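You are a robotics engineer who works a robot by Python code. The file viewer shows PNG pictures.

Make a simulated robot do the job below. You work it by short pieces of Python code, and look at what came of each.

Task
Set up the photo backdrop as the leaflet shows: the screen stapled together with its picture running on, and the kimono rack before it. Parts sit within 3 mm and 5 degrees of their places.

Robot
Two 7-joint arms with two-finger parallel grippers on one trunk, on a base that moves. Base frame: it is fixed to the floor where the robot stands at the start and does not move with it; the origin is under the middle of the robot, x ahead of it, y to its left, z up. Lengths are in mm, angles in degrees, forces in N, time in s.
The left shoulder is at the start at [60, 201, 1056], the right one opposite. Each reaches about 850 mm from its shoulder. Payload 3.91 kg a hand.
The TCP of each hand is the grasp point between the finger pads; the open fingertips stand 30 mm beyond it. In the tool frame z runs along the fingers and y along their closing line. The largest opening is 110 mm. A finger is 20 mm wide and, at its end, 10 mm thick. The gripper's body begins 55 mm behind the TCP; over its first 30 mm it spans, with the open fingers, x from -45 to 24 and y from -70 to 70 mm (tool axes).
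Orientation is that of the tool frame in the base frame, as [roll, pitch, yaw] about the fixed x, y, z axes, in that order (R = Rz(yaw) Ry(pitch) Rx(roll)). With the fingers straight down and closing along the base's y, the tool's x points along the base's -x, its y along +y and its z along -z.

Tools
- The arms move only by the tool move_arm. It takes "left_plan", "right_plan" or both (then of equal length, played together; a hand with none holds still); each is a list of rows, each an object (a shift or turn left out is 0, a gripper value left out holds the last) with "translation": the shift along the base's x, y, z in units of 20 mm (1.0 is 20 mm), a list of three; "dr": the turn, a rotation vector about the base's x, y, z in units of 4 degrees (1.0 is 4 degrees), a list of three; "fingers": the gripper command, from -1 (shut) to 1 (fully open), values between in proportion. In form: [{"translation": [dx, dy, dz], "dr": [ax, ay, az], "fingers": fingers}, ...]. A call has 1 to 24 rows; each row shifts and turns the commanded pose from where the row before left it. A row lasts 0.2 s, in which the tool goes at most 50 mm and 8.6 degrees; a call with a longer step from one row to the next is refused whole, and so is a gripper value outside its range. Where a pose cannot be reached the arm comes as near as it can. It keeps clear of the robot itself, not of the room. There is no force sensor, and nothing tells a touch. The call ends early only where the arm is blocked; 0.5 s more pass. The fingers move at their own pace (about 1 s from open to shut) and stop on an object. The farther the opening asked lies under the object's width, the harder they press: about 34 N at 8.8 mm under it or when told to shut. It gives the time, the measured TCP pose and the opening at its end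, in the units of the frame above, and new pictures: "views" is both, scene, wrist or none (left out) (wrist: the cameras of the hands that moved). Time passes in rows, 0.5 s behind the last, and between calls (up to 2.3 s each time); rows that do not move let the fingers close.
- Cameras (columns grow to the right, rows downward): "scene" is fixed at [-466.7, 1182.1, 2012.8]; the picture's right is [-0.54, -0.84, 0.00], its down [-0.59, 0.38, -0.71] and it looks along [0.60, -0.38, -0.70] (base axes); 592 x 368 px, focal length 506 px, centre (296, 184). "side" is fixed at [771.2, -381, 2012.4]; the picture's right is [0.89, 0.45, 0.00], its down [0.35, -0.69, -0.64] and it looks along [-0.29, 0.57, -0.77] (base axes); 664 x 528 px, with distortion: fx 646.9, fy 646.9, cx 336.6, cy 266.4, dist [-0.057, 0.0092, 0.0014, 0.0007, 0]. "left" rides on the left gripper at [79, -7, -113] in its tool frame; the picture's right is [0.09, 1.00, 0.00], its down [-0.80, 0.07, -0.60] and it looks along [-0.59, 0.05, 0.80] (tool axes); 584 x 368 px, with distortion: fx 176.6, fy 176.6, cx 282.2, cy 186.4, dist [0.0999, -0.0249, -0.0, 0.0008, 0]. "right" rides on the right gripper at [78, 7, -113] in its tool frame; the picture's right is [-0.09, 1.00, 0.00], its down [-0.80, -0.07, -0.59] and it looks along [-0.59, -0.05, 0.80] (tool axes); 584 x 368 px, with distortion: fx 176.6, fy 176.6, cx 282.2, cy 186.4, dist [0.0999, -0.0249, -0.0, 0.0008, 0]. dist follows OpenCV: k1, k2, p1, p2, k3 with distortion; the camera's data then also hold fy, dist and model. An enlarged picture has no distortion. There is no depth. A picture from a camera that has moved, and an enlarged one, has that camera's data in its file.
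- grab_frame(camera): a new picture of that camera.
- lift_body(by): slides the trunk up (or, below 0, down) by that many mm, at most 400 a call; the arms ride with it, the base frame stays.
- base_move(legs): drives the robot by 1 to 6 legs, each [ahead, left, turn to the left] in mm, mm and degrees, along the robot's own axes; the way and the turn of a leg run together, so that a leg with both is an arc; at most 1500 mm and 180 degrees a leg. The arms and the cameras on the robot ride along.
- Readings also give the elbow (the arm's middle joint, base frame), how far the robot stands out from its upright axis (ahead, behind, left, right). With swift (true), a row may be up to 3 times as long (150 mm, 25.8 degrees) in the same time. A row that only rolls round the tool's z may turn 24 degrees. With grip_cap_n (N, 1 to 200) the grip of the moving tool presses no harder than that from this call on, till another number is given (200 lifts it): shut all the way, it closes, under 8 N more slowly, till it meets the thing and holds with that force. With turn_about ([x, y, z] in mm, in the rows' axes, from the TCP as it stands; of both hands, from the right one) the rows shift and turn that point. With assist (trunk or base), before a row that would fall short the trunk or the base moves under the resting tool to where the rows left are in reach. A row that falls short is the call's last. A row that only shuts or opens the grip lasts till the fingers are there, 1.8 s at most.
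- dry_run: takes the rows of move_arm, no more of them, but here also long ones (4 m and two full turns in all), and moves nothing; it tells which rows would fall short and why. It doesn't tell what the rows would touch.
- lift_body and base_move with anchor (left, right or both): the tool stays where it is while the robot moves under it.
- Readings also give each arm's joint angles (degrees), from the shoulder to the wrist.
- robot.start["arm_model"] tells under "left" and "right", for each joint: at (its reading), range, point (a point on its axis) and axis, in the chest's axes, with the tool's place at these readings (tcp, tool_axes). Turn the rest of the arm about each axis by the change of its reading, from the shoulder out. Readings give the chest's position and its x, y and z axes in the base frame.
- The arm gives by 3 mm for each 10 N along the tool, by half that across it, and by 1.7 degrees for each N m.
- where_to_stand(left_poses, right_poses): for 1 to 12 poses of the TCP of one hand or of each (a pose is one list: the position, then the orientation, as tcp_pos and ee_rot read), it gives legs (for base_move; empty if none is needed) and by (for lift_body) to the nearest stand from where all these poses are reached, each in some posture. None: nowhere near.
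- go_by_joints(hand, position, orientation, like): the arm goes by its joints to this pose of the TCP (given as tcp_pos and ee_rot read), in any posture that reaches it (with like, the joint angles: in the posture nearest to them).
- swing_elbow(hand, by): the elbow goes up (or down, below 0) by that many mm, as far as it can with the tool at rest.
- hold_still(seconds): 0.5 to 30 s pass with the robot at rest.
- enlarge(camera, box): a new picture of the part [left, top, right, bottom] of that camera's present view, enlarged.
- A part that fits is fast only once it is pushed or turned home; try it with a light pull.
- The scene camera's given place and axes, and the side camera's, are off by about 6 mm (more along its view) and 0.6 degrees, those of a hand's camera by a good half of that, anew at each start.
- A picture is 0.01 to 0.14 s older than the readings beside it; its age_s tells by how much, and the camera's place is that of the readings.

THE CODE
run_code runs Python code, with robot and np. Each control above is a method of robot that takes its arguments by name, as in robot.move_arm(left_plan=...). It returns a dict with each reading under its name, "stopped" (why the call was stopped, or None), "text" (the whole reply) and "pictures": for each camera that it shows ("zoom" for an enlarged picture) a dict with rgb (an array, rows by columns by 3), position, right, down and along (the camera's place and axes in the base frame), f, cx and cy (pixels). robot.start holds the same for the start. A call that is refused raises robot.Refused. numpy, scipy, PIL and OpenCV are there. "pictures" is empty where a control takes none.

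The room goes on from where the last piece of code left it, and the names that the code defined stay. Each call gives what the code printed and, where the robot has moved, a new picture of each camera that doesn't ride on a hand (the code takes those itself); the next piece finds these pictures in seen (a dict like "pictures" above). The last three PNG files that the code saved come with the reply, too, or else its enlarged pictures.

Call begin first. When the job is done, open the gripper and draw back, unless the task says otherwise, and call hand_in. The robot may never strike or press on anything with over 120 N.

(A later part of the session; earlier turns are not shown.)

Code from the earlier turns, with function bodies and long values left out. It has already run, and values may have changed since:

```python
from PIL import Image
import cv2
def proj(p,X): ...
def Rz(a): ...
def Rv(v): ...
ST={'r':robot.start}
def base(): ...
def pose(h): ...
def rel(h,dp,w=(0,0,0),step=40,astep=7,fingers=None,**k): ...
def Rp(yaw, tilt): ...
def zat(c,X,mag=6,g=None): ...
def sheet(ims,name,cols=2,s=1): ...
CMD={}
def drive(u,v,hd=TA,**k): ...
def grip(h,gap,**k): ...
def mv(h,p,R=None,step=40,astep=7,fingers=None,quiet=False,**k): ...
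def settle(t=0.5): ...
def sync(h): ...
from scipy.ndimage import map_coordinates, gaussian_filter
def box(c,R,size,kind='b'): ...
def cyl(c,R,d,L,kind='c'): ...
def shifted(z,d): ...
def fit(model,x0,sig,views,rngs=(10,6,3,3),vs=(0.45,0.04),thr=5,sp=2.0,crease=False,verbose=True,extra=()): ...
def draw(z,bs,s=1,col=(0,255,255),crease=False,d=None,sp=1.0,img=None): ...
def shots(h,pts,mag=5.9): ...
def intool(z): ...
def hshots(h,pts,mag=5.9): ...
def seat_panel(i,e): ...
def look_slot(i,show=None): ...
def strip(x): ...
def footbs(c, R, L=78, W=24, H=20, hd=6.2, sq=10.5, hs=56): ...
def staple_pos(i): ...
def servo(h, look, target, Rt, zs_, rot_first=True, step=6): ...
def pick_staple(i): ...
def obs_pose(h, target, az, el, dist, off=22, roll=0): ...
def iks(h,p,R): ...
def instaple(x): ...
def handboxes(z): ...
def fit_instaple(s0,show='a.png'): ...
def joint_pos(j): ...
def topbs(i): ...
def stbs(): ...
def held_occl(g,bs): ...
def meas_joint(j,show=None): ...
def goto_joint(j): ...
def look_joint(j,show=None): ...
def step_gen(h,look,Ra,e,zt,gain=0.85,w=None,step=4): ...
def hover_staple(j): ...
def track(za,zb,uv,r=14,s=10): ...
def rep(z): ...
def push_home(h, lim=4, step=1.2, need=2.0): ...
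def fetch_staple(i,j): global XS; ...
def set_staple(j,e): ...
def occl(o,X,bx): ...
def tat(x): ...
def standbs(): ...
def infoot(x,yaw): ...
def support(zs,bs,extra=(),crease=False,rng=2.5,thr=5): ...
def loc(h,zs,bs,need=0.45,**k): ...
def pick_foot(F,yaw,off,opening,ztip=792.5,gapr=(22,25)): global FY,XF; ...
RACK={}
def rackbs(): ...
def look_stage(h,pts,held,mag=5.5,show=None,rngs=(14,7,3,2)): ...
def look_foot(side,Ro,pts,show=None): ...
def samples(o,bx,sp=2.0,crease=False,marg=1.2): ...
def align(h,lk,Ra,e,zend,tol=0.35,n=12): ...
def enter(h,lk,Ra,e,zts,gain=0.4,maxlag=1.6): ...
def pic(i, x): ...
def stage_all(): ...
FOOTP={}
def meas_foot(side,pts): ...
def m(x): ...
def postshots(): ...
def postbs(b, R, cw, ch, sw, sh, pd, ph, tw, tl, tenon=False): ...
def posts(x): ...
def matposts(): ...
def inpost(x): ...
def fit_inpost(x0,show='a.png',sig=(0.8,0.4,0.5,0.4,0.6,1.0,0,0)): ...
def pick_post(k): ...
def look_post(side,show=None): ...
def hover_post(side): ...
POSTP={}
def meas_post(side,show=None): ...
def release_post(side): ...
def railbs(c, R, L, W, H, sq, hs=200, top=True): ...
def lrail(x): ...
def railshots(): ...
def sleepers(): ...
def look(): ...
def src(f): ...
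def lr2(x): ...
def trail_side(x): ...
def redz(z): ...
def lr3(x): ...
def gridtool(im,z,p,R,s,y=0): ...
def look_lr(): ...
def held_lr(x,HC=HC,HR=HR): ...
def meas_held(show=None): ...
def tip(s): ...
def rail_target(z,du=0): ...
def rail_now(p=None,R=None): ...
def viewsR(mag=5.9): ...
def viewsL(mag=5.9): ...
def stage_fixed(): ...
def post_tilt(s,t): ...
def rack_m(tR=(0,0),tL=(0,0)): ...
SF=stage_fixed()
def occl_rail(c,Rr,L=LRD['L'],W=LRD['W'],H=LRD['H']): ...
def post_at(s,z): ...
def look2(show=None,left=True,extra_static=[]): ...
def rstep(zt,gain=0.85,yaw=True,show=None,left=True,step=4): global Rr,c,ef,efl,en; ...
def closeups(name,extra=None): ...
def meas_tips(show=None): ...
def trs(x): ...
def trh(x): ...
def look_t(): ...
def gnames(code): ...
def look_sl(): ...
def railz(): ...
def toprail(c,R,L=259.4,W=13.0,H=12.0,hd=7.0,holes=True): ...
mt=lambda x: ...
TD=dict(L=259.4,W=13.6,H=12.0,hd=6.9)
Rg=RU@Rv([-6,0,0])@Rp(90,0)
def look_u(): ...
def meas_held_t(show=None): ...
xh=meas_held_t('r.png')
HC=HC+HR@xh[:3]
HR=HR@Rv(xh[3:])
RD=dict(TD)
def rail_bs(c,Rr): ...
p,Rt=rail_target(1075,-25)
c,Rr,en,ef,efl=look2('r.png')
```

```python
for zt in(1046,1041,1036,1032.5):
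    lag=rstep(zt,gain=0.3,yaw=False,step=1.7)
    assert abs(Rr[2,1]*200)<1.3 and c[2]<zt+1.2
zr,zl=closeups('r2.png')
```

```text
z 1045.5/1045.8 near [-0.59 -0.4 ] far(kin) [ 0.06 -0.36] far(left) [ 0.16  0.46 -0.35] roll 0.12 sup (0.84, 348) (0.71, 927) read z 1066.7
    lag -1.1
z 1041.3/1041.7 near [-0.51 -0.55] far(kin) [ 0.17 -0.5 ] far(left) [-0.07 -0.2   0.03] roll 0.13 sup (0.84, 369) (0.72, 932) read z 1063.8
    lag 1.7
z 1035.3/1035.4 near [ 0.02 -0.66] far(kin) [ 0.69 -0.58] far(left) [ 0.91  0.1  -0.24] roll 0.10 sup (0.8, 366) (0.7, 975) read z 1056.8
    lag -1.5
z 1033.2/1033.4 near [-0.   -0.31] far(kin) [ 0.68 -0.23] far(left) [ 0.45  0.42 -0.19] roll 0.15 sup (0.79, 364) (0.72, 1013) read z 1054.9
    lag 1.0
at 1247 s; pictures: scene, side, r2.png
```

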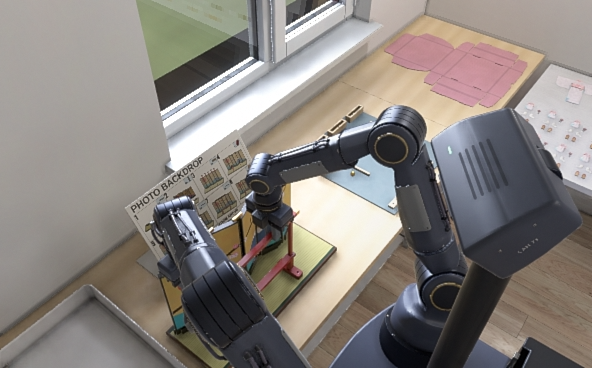

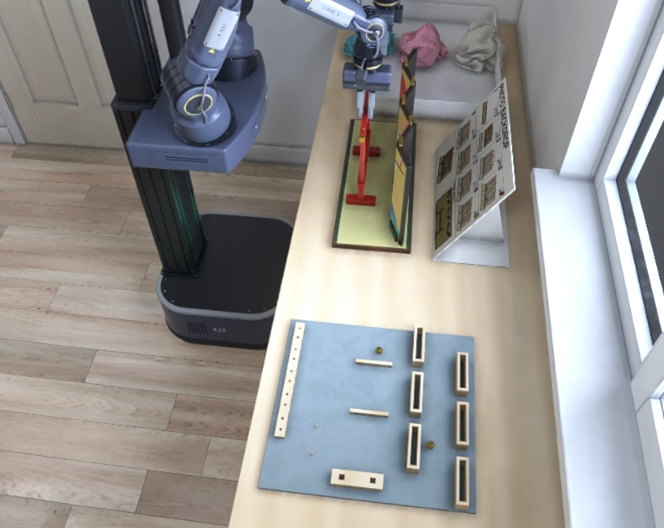

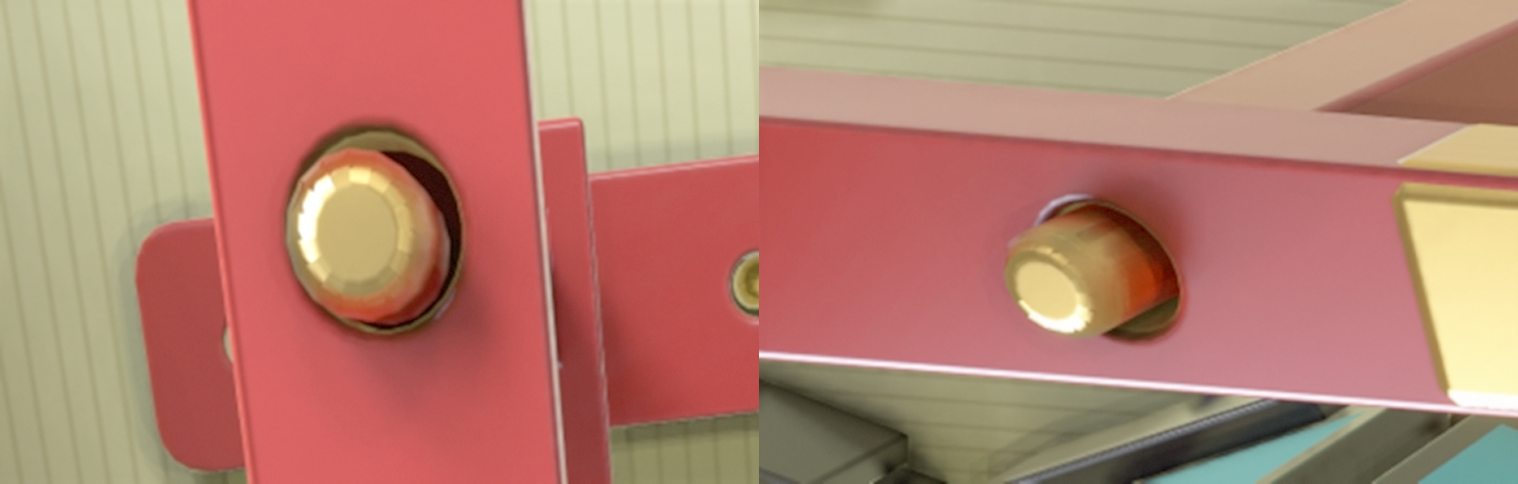

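```python
for k in range(4):
    z0=c[2]; rel('right',[0,0,-1.4],step=1.4); c,Rr,en,ef,efl=look2(left=False)
    if z0-c[2]<0.6 and c[2]<1032: break
assert 1029.5<c[2]<1032
rel('right',[0,0,1.2],step=1.4)
print(grip('right',30)); settle()
sync('right'); p,R=CMD['right']
mv('right',p+[0,0,20],R,step=5)
mv('right',[480,675,1095],Rp(90,0),step=12,astep=4)
zr=zat('right',tip('R'),6); zl=zat('left',tip('L'),6)
sheet([zr,zl,zat('scene',[505,620,1030],8),zat('side',[505,620,1030],8)],'r.png',s=1.1)
```

```text
z 1031.2/1031.3 near [ 0.18 -0.37] far(kin) [ 1.06 -0.28] far(left) None roll 0.20 sup (0.85, 379) (0.85, 379) read z 1053.1
z 1031.0/1030.8 near [ 0.06 -0.22] far(kin) [ 0.96 -0.13] far(left) None roll 0.23 sup (0.84, 375) (0.84, 375) read z 1052.7
29.6
right at [ 504.4   670.95 1071.7 ] err [-0.94  0.5  -1.48] [ 0.04 -0.05 -0.02] q [-32.  33. -19.  95. -17.  62. -66.]
right at [ 479.87  676.36 1094.5 ] err [-0.13  1.36 -0.5 ] [-0.  -0.3 -0.3] q [-32.  26. -17.  99. -14.  62. -67.]
at 1253 s; pictures: scene, side, r.png
```

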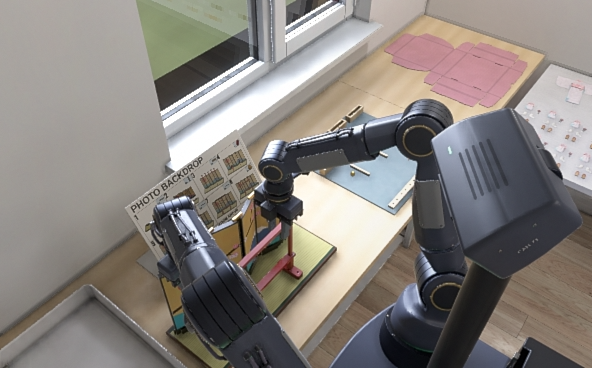

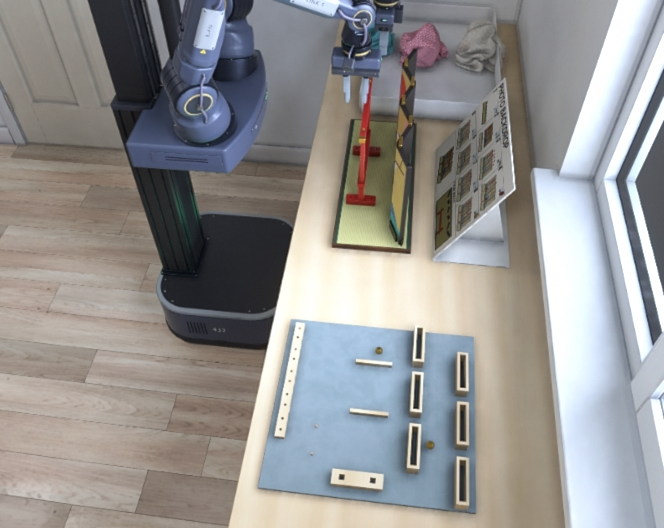

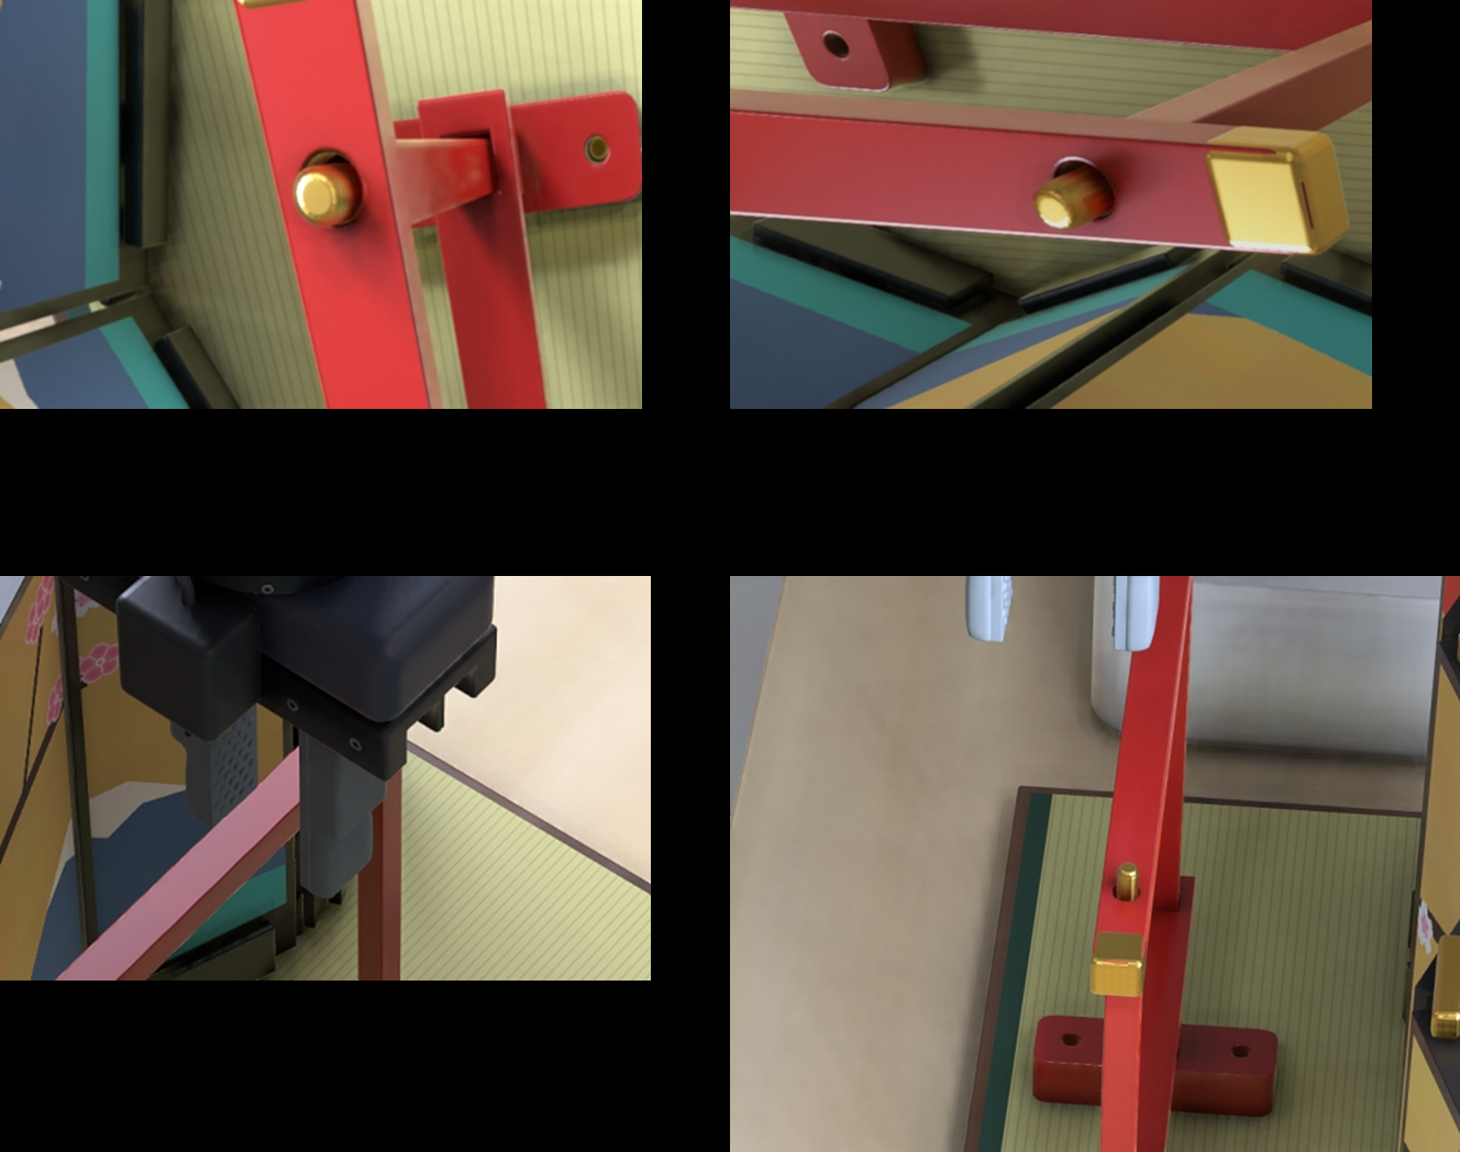

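```python
cTR=(post_at('R',1031)+post_at('L',1031))/2; RTR=Rz(0.7)
def top_m(x):
    return rack_m(x[:2],x[2:4])+RACK['lr']+[box(cTR+[x[4],x[5],x[6]],RTR@Rz(x[7]),[13.6,259.4,12],'b')]
def meas_top(show=None):
    settle(); g,zr=shots('right',[tip('R')-[0,15,5],tip('R')+[0,30,-5],FOOTP['R'][0],[590,620,830]],5.9)
    g,zl=shots('left',[tip('L')+[0,10,-8],FOOTP['L'][0]+[0,0,20],tip('L')-[0,0,90]],5.9)
    m=lambda x:SF+top_m(x)
    x,d,sd=fit(m,np.zeros(8),[1,1,1,1,1,1,0.6,0.3],[zr,zl],rngs=(10,6,3,2),vs=(1.0,0.05),sp=1.3); print(d)
    if show: sheet([draw(z,m(x),1.2,d=d[k],sp=1.3) for k,zs in enumerate((zr,zl)) for z in zs[:2]],show)
    return x
xt=meas_top('r.png')
POSTP['R']=post_tilt('R',xt[:2]); POSTP['L']=post_tilt('L',xt[2:4]); RK=rack_m(); RACK['R']=RK[:8]; RACK['L']=RK[8:]
cTR=cTR+xt[4:7]; RTR=RTR@Rz(xt[7]); RACK['tr']=[box(cTR,RTR,[13.6,259.4,12],'b')]
print(tip('R'),tip('L'),cTR)
mv('left',[480,960,1150],Rp(0,0),step=20); mv('left',[337,1000,1200],Rp(0,0),step=25)
mv('right',[430,650,1170],Rp(90,0),step=25)
drive(90,230); sync('right'); sync('left')
```

```text
fit [-1.86 -0.14 -0.1   0.56  0.06 -0.02 -0.11  0.21] 
 sd [0.24 0.12 0.17 0.23 0.14 0.16 0.43 0.05] n 1964 med 0.61 inl 0.74
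[[ 0.43  0.01 -0.07  0.    0.02  0.01]
 [-0.48 -0.46  1.3   0.02  0.04  0.13]]
[ 504.22  596.97 1044.71] [ 503.53  797.61 1044.66] [ 504.92  697.04 1030.89]
left at [ 479.18  961.28 1149.3 ] err [-0.82  1.28 -0.7 ] [-0.   0.1  0. ] q [-20.  20.  -4.  93. -19.  73.  22.]
left at [ 336.13  999.83 1199.4 ] err [-0.87 -0.17 -0.6 ] [-0. -0.  0.] q [-23.  -7.  -1. 112. -19.  83.  25.]
right at [ 428.58  651.51 1169.5 ] err [-1.42  1.51 -0.5 ] [-0.1 -0.4 -0.1] q [-35.  12. -16. 101. -16.  74. -65.]
base (array([ 84.7 , 222.77]), 20.2)
at 1262 s; pictures: scene, side, r.png
```

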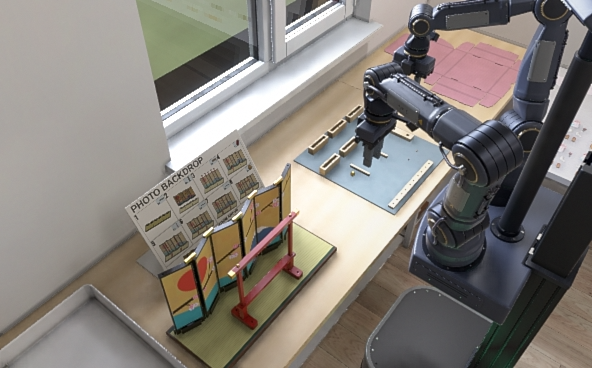

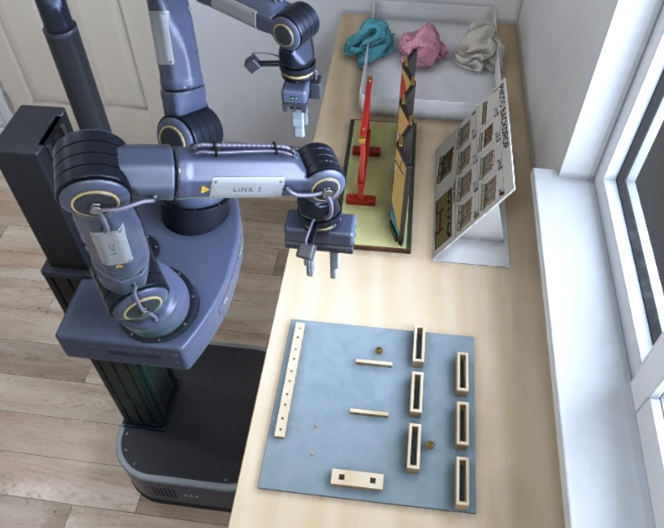

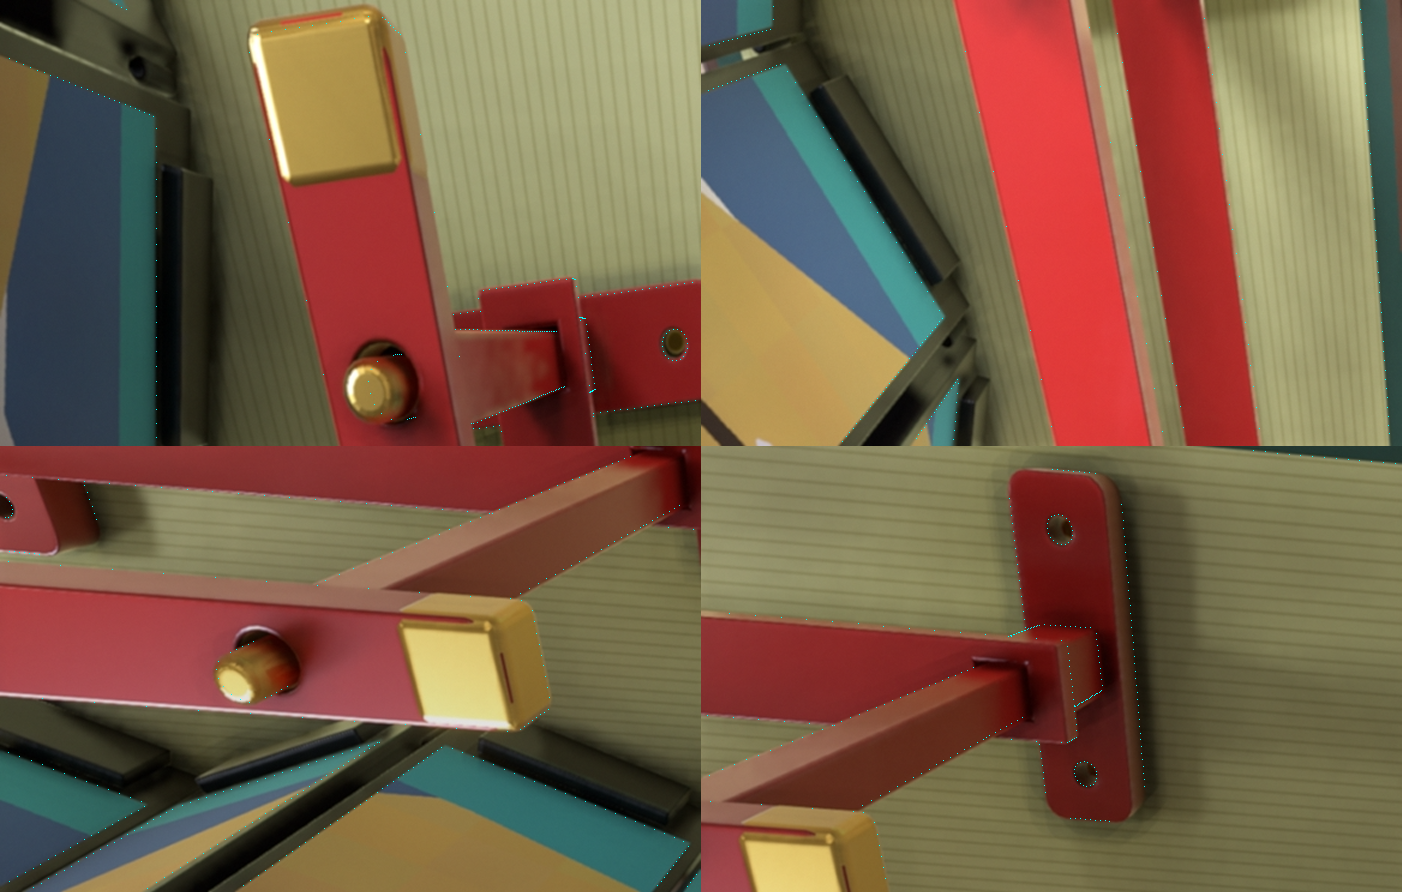

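```python
POSTP['R']=post_tilt('R',-xt[:2]); RK=rack_m(); RACK['R']=RK[:8]
K1=np.array([590,143,796.])
mv('right',[560,120,950],Rp(45,0),step=30); grip('right',70)
VK=[]
for P,R_ in [((590,143,850),Rp(0,0)),((630,143,850),Rp(0,0)),((600,250,845),Rp(0,0)),((590,143,850),Rp(90,0)),((590,200,850),Rp(90,0)),((490,160,840),Rp(90,0))]:
    mv('right',P,R_,step=25,quiet=True); settle(1.0)
    g,zs=shots('right',[K1],9); VK.append((g,zs))
sheet([zs[0] for g,zs in VK],'r.png',cols=2,s=1.2)
```

```text
right at [559.28 120.91 951.7 ] err [-0.72  0.91  1.7 ] [ 0.21 -0.21 -0.1 ] q [-30.  47. -22.  99.  -5.  41. -28.]
at 1282 s; pictures: scene, side, r.png
```

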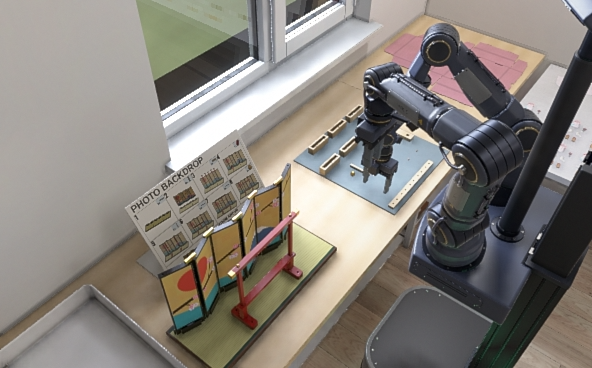

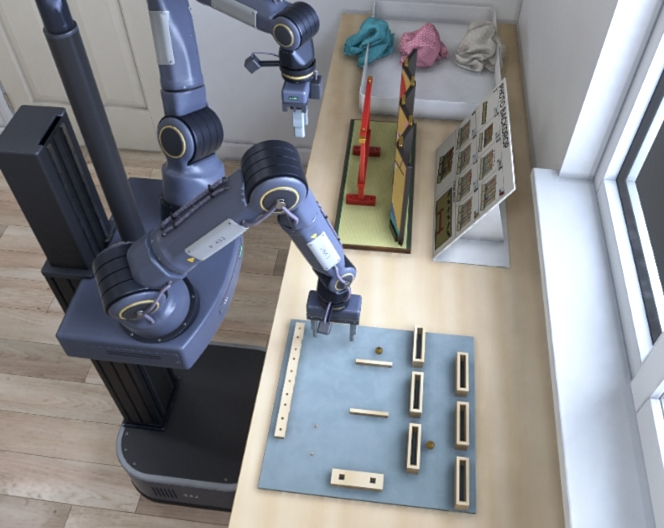

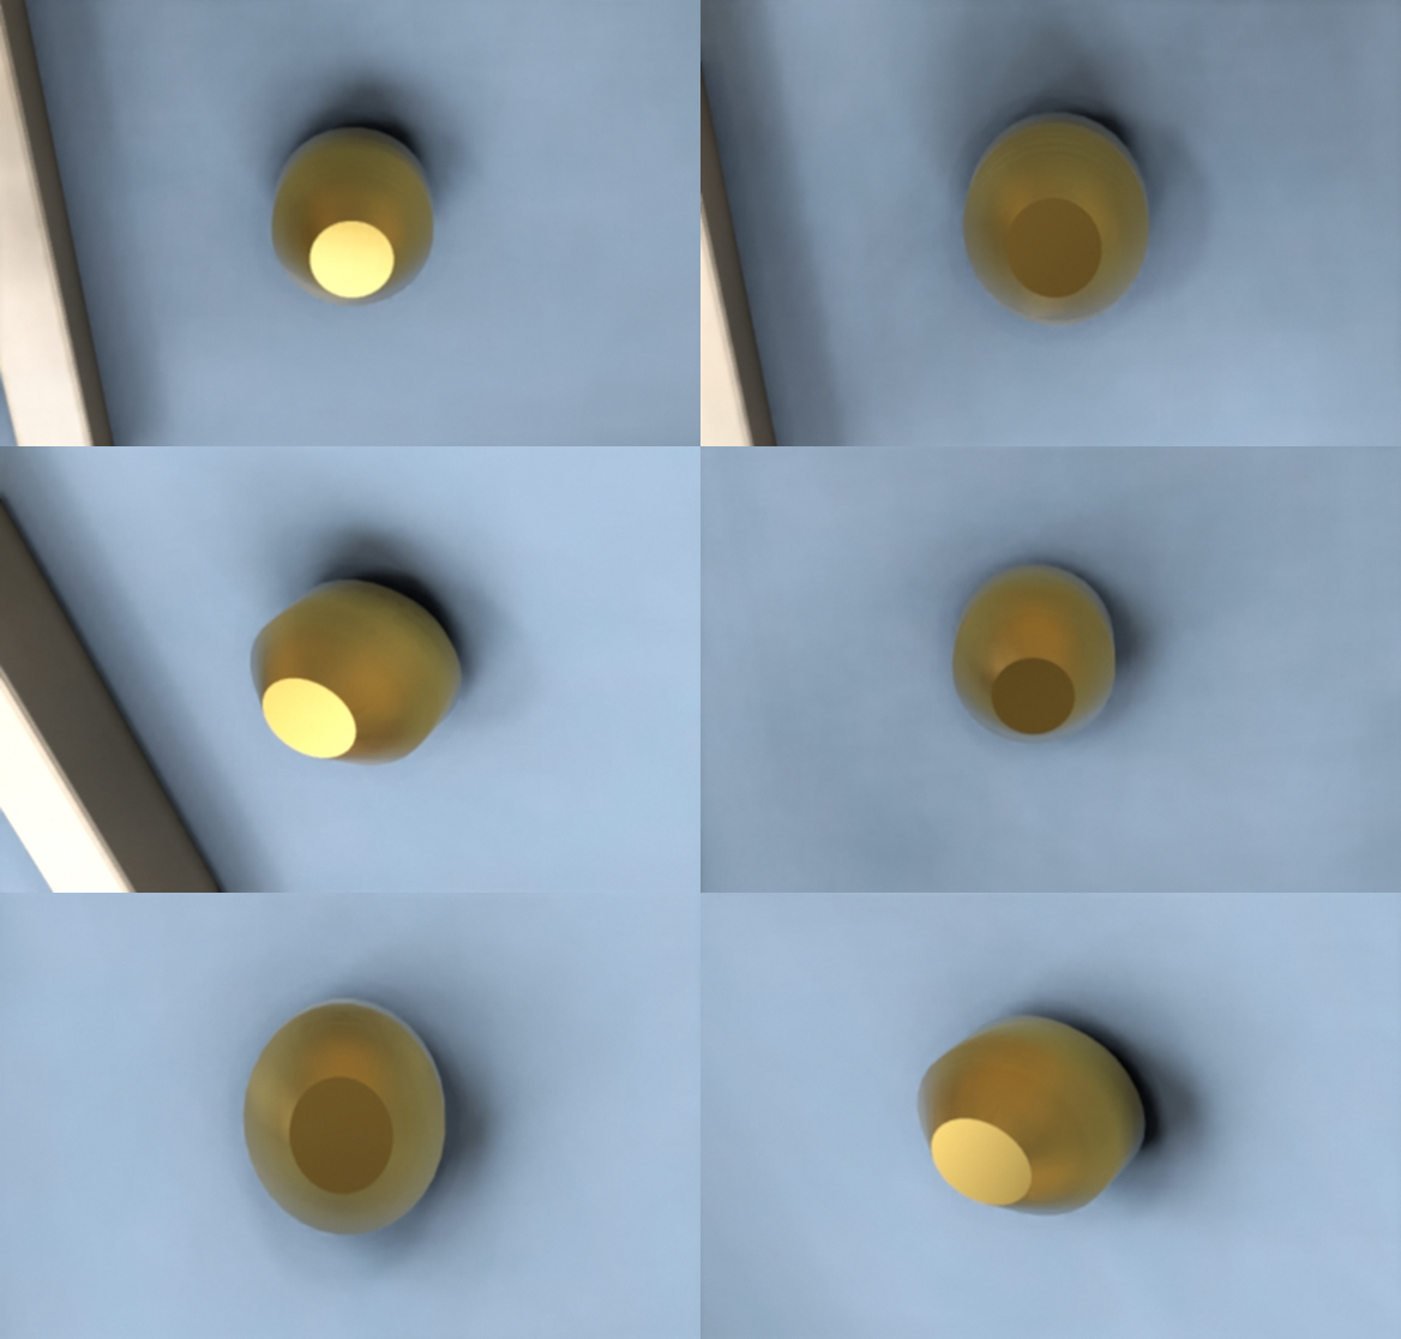

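```python
from scipy.optimize import least_squares
from scipy.ndimage import label as cclabel
def gold_contour(z,X):
    a=gaussian_filter(z['rgb'].astype(np.float32),(0.8,0.8,0)); f=(a[...,0]-a[...,2])/(a.sum(2)+40)
    bg=np.median(f); m=(f>bg+0.055)&(a.sum(2)>90); lab,n=cclabel(m); u,v=np.round(proj(z,X)).astype(int); m=(lab==lab[v,u]).astype(np.uint8)
    cs,_=cv2.findContours(m,cv2.RETR_EXTERNAL,cv2.CHAIN_APPROX_NONE); return max(cs,key=len)[:,0].astype(float)
ANG=np.radians(np.arange(0,360,7.5)); DIRS=np.stack([np.cos(ANG),np.sin(ANG)],1); CIR=np.stack([np.cos(np.radians(np.arange(0,360,5))),np.sin(np.radians(np.arange(0,360,5))),np.zeros(72)],1)
def knob_pts(b,R,prof): return np.concatenate([b+(CIR*r_+[0,0,z_])@R.T for r_,z_ in prof])
# top circle first
mk=lambda x:[cyl([x[0],x[1],x[2]],np.eye(3),x[3],0.01,'h')]
ZK=[zs[0] for g,zs in VK]
XK,dK,sd=fit(mk,[590,143,804.5,8.0],[3,3,3,1],[[z] for z in ZK],rngs=(30,18,10,5,3),sp=0.5,vs=(0.6,0.03)); print(dK[:,:3])
ZS=[shifted(z,dK[k]) for k,z in enumerate(ZK)]
SUP=[(gold_contour(z,XK[:3]-[0,0,4])@DIRS.T).max(0)+0.5 for z in ZS]
def resid(x):
    prof=[(x[0],x[5]),(x[1],x[2]),(x[3],x[4]),(XK[3]/2,XK[2]-788.3)]
    P_=knob_pts(np.array([XK[0],XK[1],788.3]),np.eye(3),prof)
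    return np.r_[np.concatenate([(proj(z,P_)@DIRS.T).max(0)-s_ for z,s_ in zip(ZS,SUP)]),x[5]*3]
sol=least_squares(resid,[6,7.9,7,7.9,11,0],loss='soft_l1'); print(sol.x,np.abs(sol.fun).mean())
x=sol.x; KPROF=[(x[0],x[5]),(x[1],x[2]),(x[3],x[4]),(XK[3]/2,XK[2]-788.3)]
def draw_knob(z,b,R,s=1.2,img=None):
    o=cv2.resize(z['rgb'],None,fx=s,fy=s,interpolation=cv2.INTER_CUBIC) if img is None else img
    for u,v in (proj(z,knob_pts(b,R,KPROF)[::2])+0.5)*s-0.5: cv2.circle(o,(int(round(u)),int(round(v))),0,(255,0,255),-1)
    return o
sheet([draw_knob(z,np.array([XK[0],XK[1],788.3]),np.eye(3)) for z in ZS],'r.png')
```

```text
fit [590.98 143.27 803.98   7.98] 
 sd [0.31 0.26 0.63 0.05] n 117 med 0.23 inl 1.00
[[ 0.44 -0.18  0.1 ]
 [ 0.23 -0.37  0.13]
 [ 0.1   0.07 -0.11]
 [-0.22  0.54  0.32]
 [ 0.23 -0.27  0.05]
 [-0.82  0.2  -0.47]]
[7.65 8.08 6.08 8.1  8.86 1.9 ] 0.7911389405893812
at 1282 s; pictures: r.png
```

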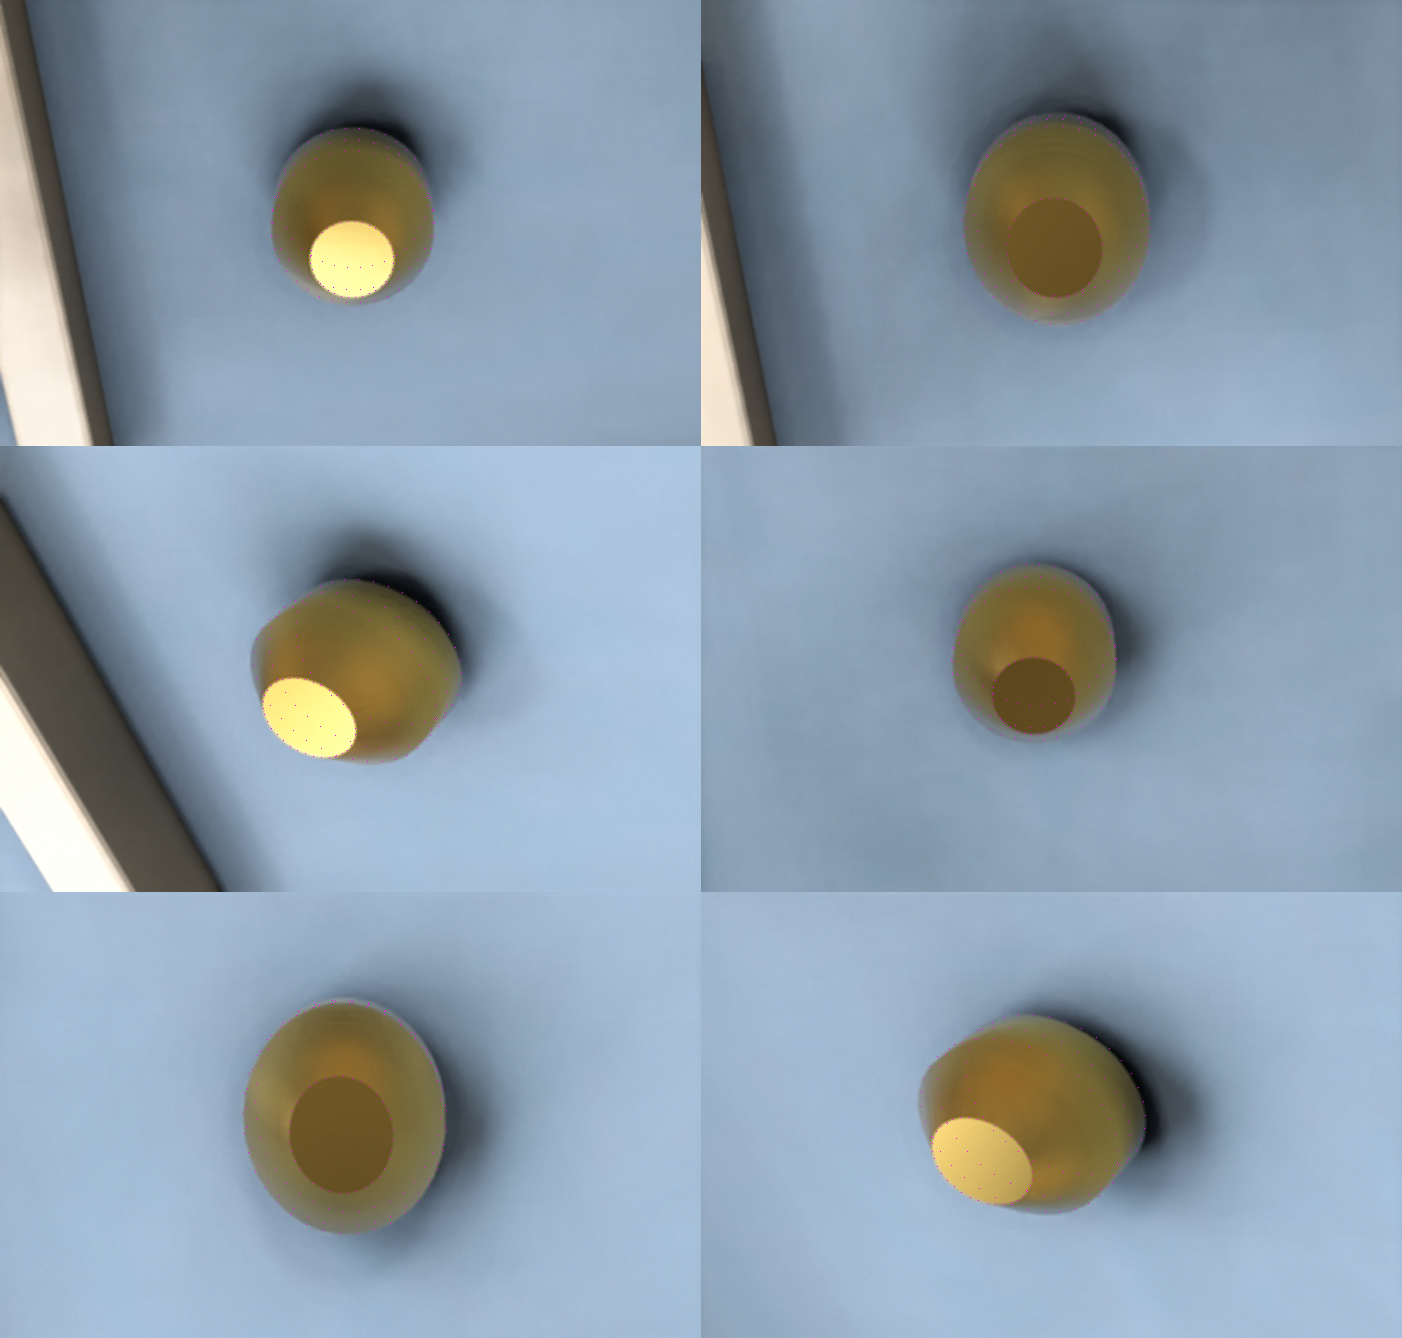

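```python
KH=15.8; KPROF=[(7.2,0),(8.05,8.8),(4.0,KH)]
def ktop(b,R=np.eye(3)): return [cyl(b+R[:,2]*KH,R,8.0,0.01,'h')]
def see_knob(b,show=None,rngs=(30,18,10,5,3)):
    # where the knob's top circle lies (at known height) as seen from the hand's read pose
    settle(); z=zat('right',b+[0,0,8],8)
    m=lambda x:ktop(b+[x[0],x[1],0])
    x,d,sd=fit(m,[0,0],[4,4],[[z]],rngs=rngs,sp=0.5,vs=None,verbose=False)
    s,n=support([z],m(x)); bb=b+[x[0],x[1],0]
    rel_=bb-z['tp']; print('knob',bb,'from tcp',rel_,'sup %.2f/%d'%(s,n))
    if show: Image.fromarray(draw_knob(z,bb,np.eye(3),1.5)).save(show)
    if s<0.6 or n<10: raise RuntimeError('knob not seen')
    return rel_,z
def to_knob(b,show):
    R0=Rp(0,0); pg=b+[0,0,32.2]
    mv('right',pg+[0,0,35],R0,step=20); grip('right',30)
    r_,z=see_knob(b); rel('right',[r_[0],r_[1],-18],step=6)
    r_,z=see_knob(b); rel('right',[0.5*r_[0],0.5*r_[1],-10],step=4)
    r_,z=see_knob(b); rel('right',[0.4*r_[0],0.4*r_[1],r_[2]+32.2],step=3)
    return see_knob(b,show)
KB1=np.array([XK[0],XK[1],788.3])
mv('right',[560,143,870],Rp(45,0),step=25,quiet=True)
r_,z=to_knob(KB1,'r.png')
```

```text
right at [589.02 142.97 855.6 ] err [-1.96 -0.3   0.1 ] [-0.  -0.1  0. ] q [-32.  66. -30.  90.  14.  35.   5.]
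knob [591.12 143.86 788.3 ] from tcp [  1.21   0.27 -68.45] sup 1.00/20
knob [592.23 142.88 788.3 ] from tcp [  0.12  -0.33 -50.68] sup 1.00/20
knob [590.92 144.02 788.3 ] from tcp [ -0.45  -0.06 -39.1 ] sup 1.00/20
knob [591.34 143.4  788.3 ] from tcp [  0.15  -0.79 -32.59] sup 1.00/20
at 1291 s; pictures: scene, side, r.png
```

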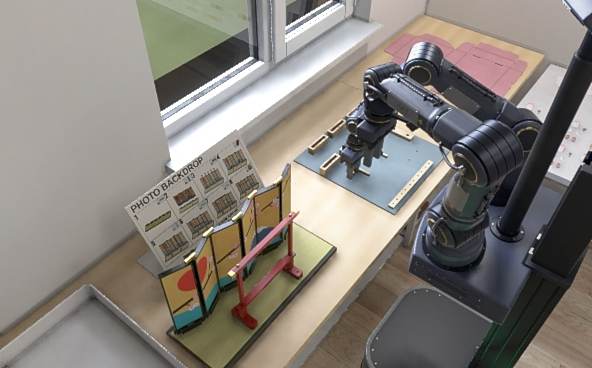

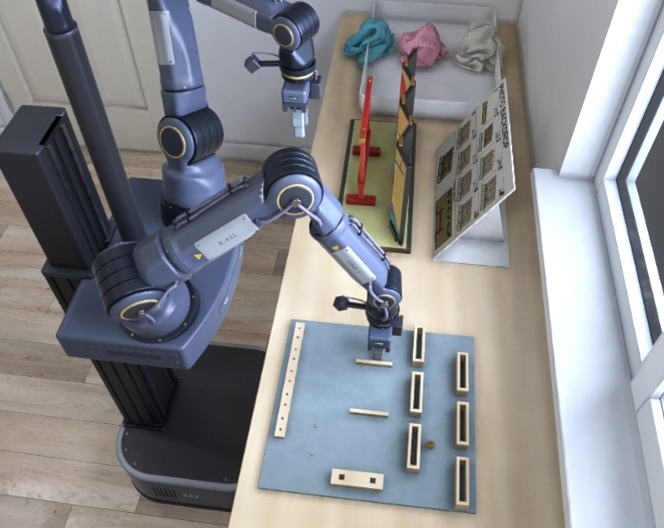

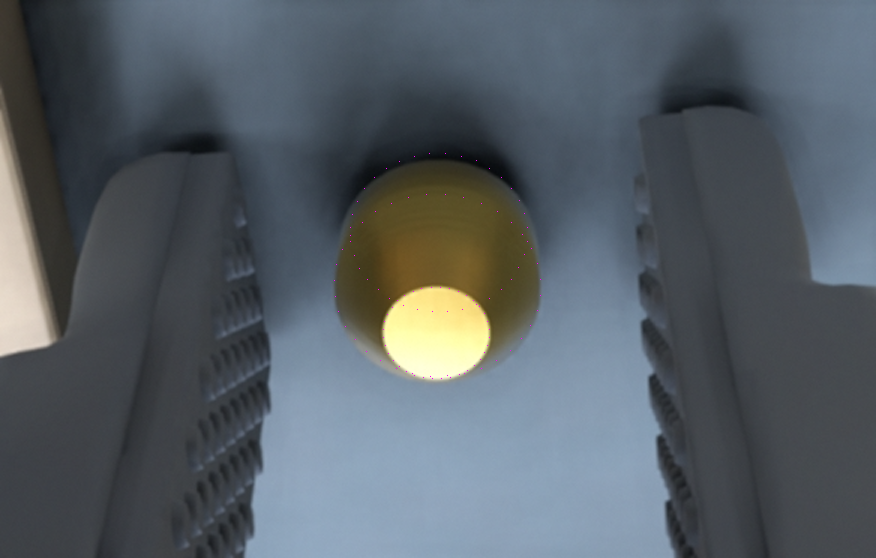

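```python
def grab_knob(b,show):
    global KC
    print(grip('right',0,grip_cap_n=18)); settle(1.0); print(ST['r']['right_finger_gap'])
    r_,z=see_knob(b); KC=z['tR'].T@r_; print('in tool',KC)
    z0=intool(z)
    sync('right'); rel('right',[0,0,8],step=3); rel('right',[0,0,50],step=12); settle()
    z1=held_knob(); sheet([draw_knob(z0,KC,KR0,1.3),draw_knob(z1,KC,KR0,1.3)],show)
KR0=Rp(0,0).T
def held_knob():
    global KC
    g,zs=hshots('right',[KC-[0,0,8]],8); z=intool(zs[0]); k0=KC.copy()
    m=lambda x:ktop(k0+[x[0],x[1],0],KR0)
    x,d,sd=fit(m,[0,0],[2,2],[[z]],rngs=(14,8,4,3),sp=0.5,vs=None,verbose=False); print('held shift',x,support([z],m(x)),ST['r']['right_finger_gap'])
    KC=k0+[x[0],x[1],0]; return z
grab_knob(KB1,'r.png')
```

```text
14.9
14.9
knob [591.78 143.94 788.3 ] from tcp [  0.38  -0.06 -32.41] sup 1.00/20
in tool [-0.34  0.05 32.41]
held shift [ 0.   -0.02] (1.0, 20) 14.9
at 1297 s; pictures: scene, side, r.png
```

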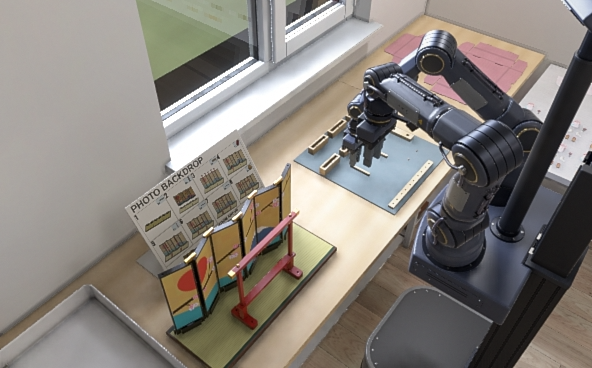

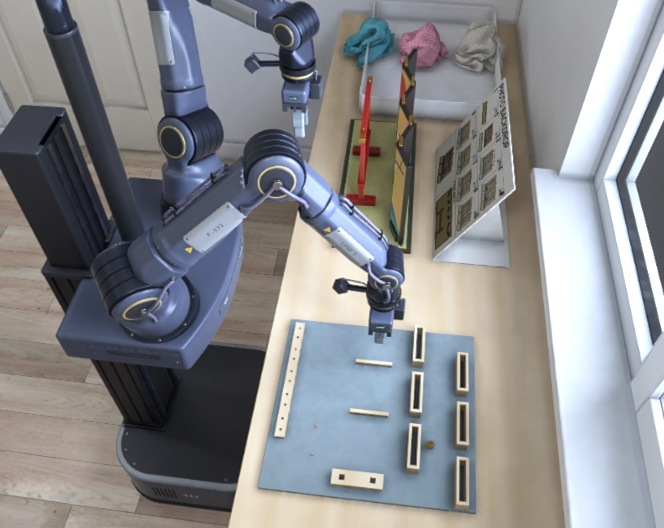

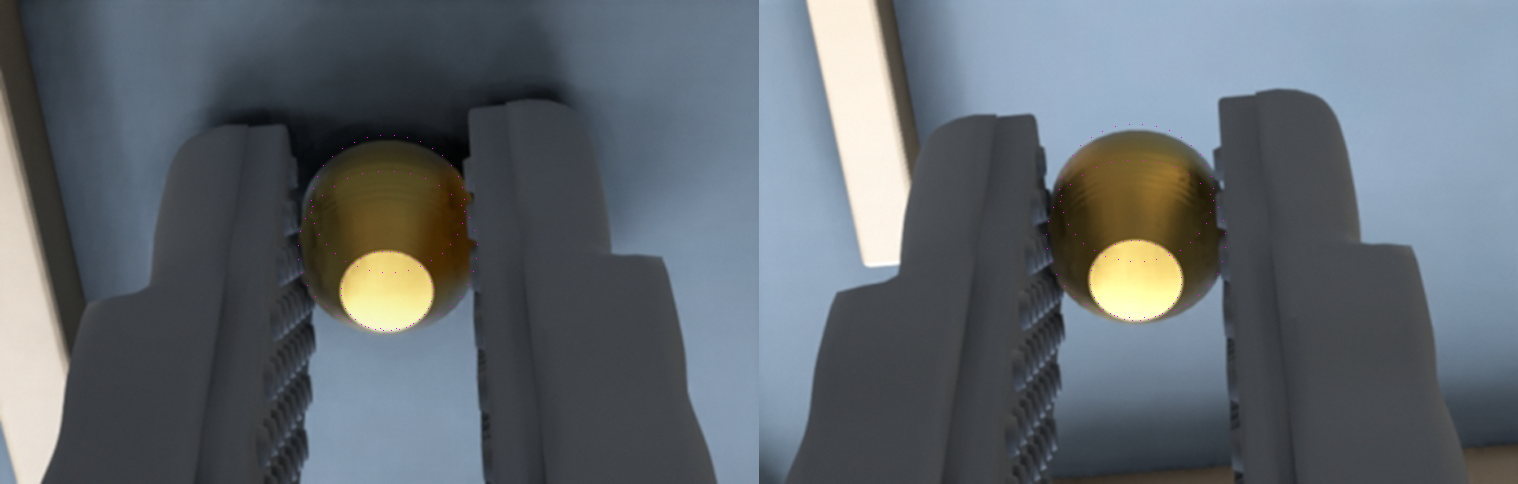

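```python
def carry_to_stage(vb):
    sync('right'); b_,hd_=base()
    mv('right',[b_[0]+440,b_[1]-130,1000],Rp(0,0),step=25); mv('right',[b_[0]+400,b_[1]-140,1150],Rp(0,0),step=25)
    drive(30,vb); sync('right'); sync('left')
carry_to_stage(850)
def pin_views(s,offs=((30,0,1112),(0,35,1105),(0,-35,1105),(0,0,1105))):
    out=[]; T_=tip(s); sg=1 if s=='L' else -1
    for du,dv,zz in offs:
        mv('right',[T_[0]+du,T_[1]+dv,zz],Rp(0,0),step=15,quiet=True); settle(1.0)
        g,zs=shots('right',[T_+[0,8*sg,-6],T_+[0,-45*sg,-8],FOOTP[s][0]],5.9); out.append((g,zs))
    return out
PV=pin_views('L')
sheet([draw(zs[0],SF+rackbs(),1.25,sp=1.5) for g,zs in PV],'r.png')
```

```text
right at [ 523.45   91.17 1000.3 ] err [-1.28 -1.69  0.3 ] [-0.1 -0.1 -0. ] q [-44.  40. -40. 107.   7.  45.   5.]
right at [ 483.46   80.71 1148.2 ] err [-1.27 -2.15 -1.8 ] [-0.1 -0.1 -0.1] q [-61.  19. -49. 103.  -5.  69.  15.]
base (array([ 38.09, 853.44]), 19.8)
at 1315 s; pictures: scene, side, r.png
```

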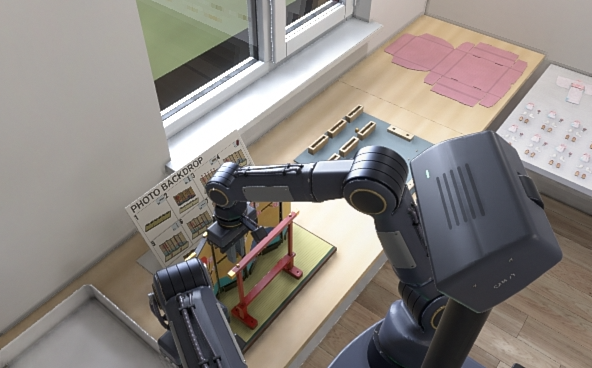

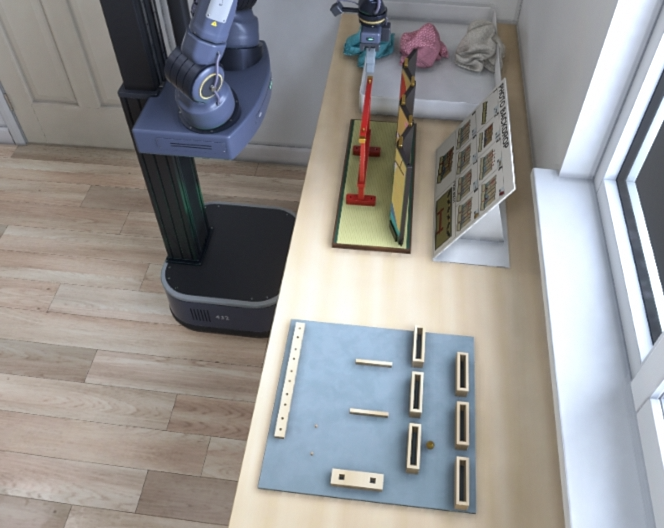

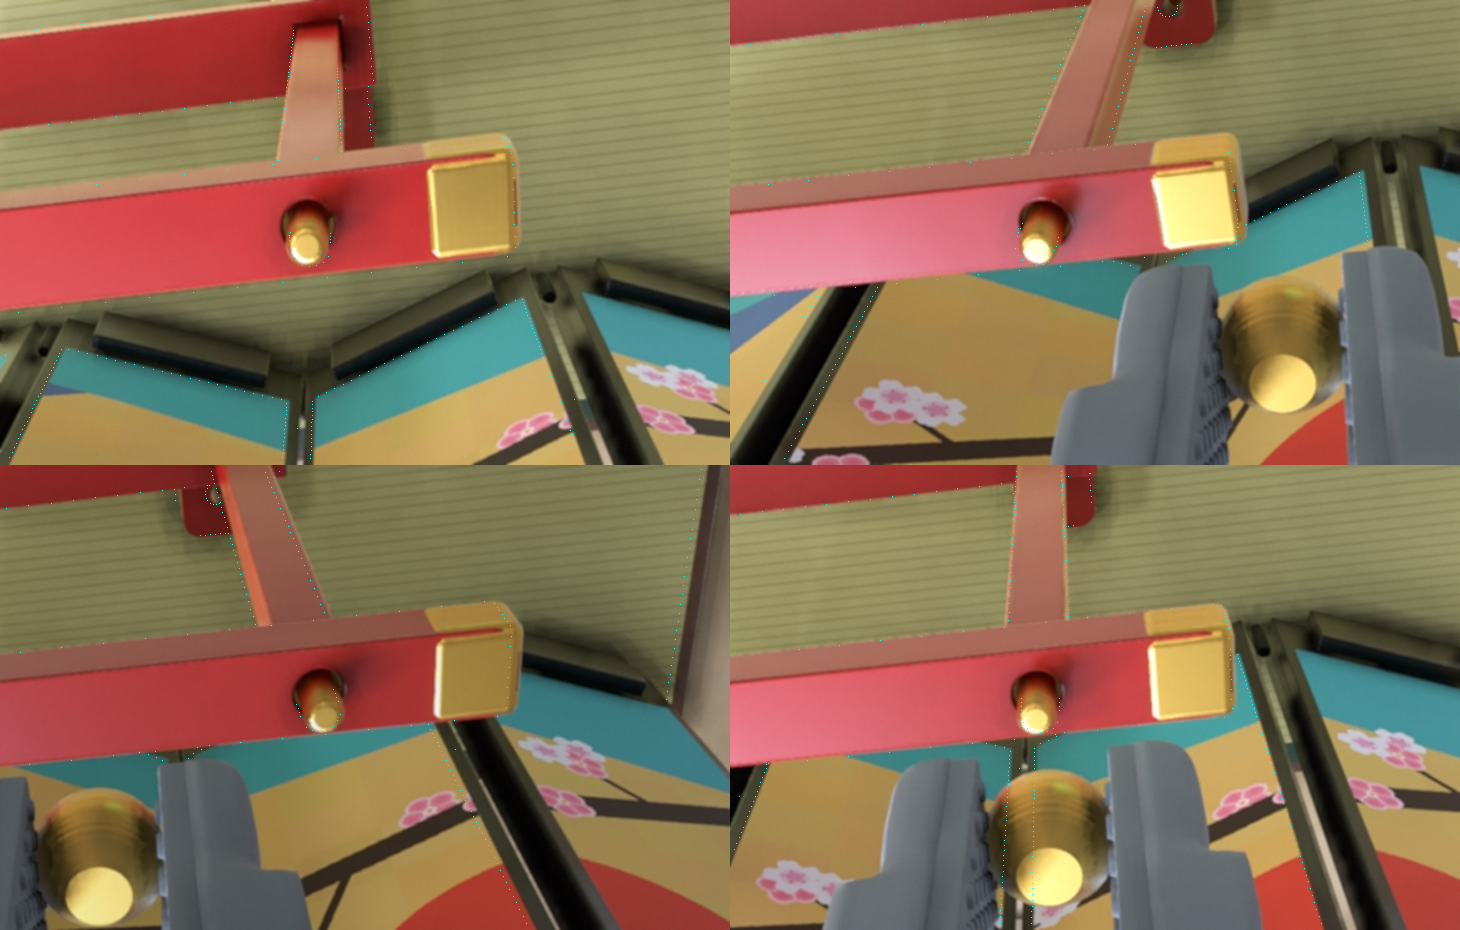

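```python
PIN={}
def knob_occl(z): return [box(z['tp']+z['tR']@(KC-[0,0,8]),z['tR'],[19,19,19],'o')]
def rack_low(): return RACK['R'][:7]+RACK['L'][:7]+RACK['lr']
def fit_pin(s,PV,show):
    T_=tip(s); sg=1 if s=='L' else -1; c0=cTR.copy(); R0=RTR.copy()
    def m(x):
        cc=c0+[x[4],x[5],x[6]]; RR=R0@Rz(x[7])
        return SF+rack_low()+[box(cc,RR,[13.6,259.4,12],'b'),cyl(cc+100*sg*RR[:,1]+[0,0,6],RR,7.3,0.01,'h'),cyl([T_[0]+x[0],T_[1]+x[1],(1037+T_[2]+x[2]-0.8)/2],np.eye(3),x[3],T_[2]+x[2]-0.8-1037,'c')]
    ex=sum([knob_occl(g) for g,zs in PV],[]) if False else []
    x,d,sd=fit(m,[0,0,0,5.6,0,0,0,0],[1,1,0.7,0.4,0.7,0.7,0.5,0.2],[zs for g,zs in PV],rngs=(10,6,3,2),vs=(1.0,0.05),sp=1.0)
    print(d[:,:3]); PIN[s]=(np.array([T_[0]+x[0],T_[1]+x[1],T_[2]+x[2]]),m(x)); print('pin tip',PIN[s][0],'rail hole',m(x)[-2][0])
    ims=[]
    for k,(g,zs) in enumerate(PV):
        o=draw(zs[0],m(x),3,d=d[k],sp=1.0); u_,v_=(proj(shifted(zs[0],d[k]),PIN[s][0])*3).astype(int); cv2.drawMarker(o,(u_,v_),(0,0,255),0,14,1)
        ims.append(o[max(v_-230,0):v_+130,max(u_-300,0):u_+300])
    sheet(ims,show); return x
xp=fit_pin('L',PV,'r.png')
```

```text
fit [-0.03 -0.89  0.12  5.92 -0.3   0.01  0.45 -0.02] 
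 sd [0.15 0.06 0.39 0.08 0.13 0.06 0.27 0.05] n 3666 med 0.42 inl 0.85
[[ 0.43 -0.09  1.03]
 [-0.   -1.13  1.26]
 [ 0.03 -1.1   0.02]
 [ 0.07  0.11  0.28]]
pin tip [ 503.5   796.72 1044.78] rail hole [ 503.08  797.04 1037.35]
at 1315 s; pictures: r.png
```

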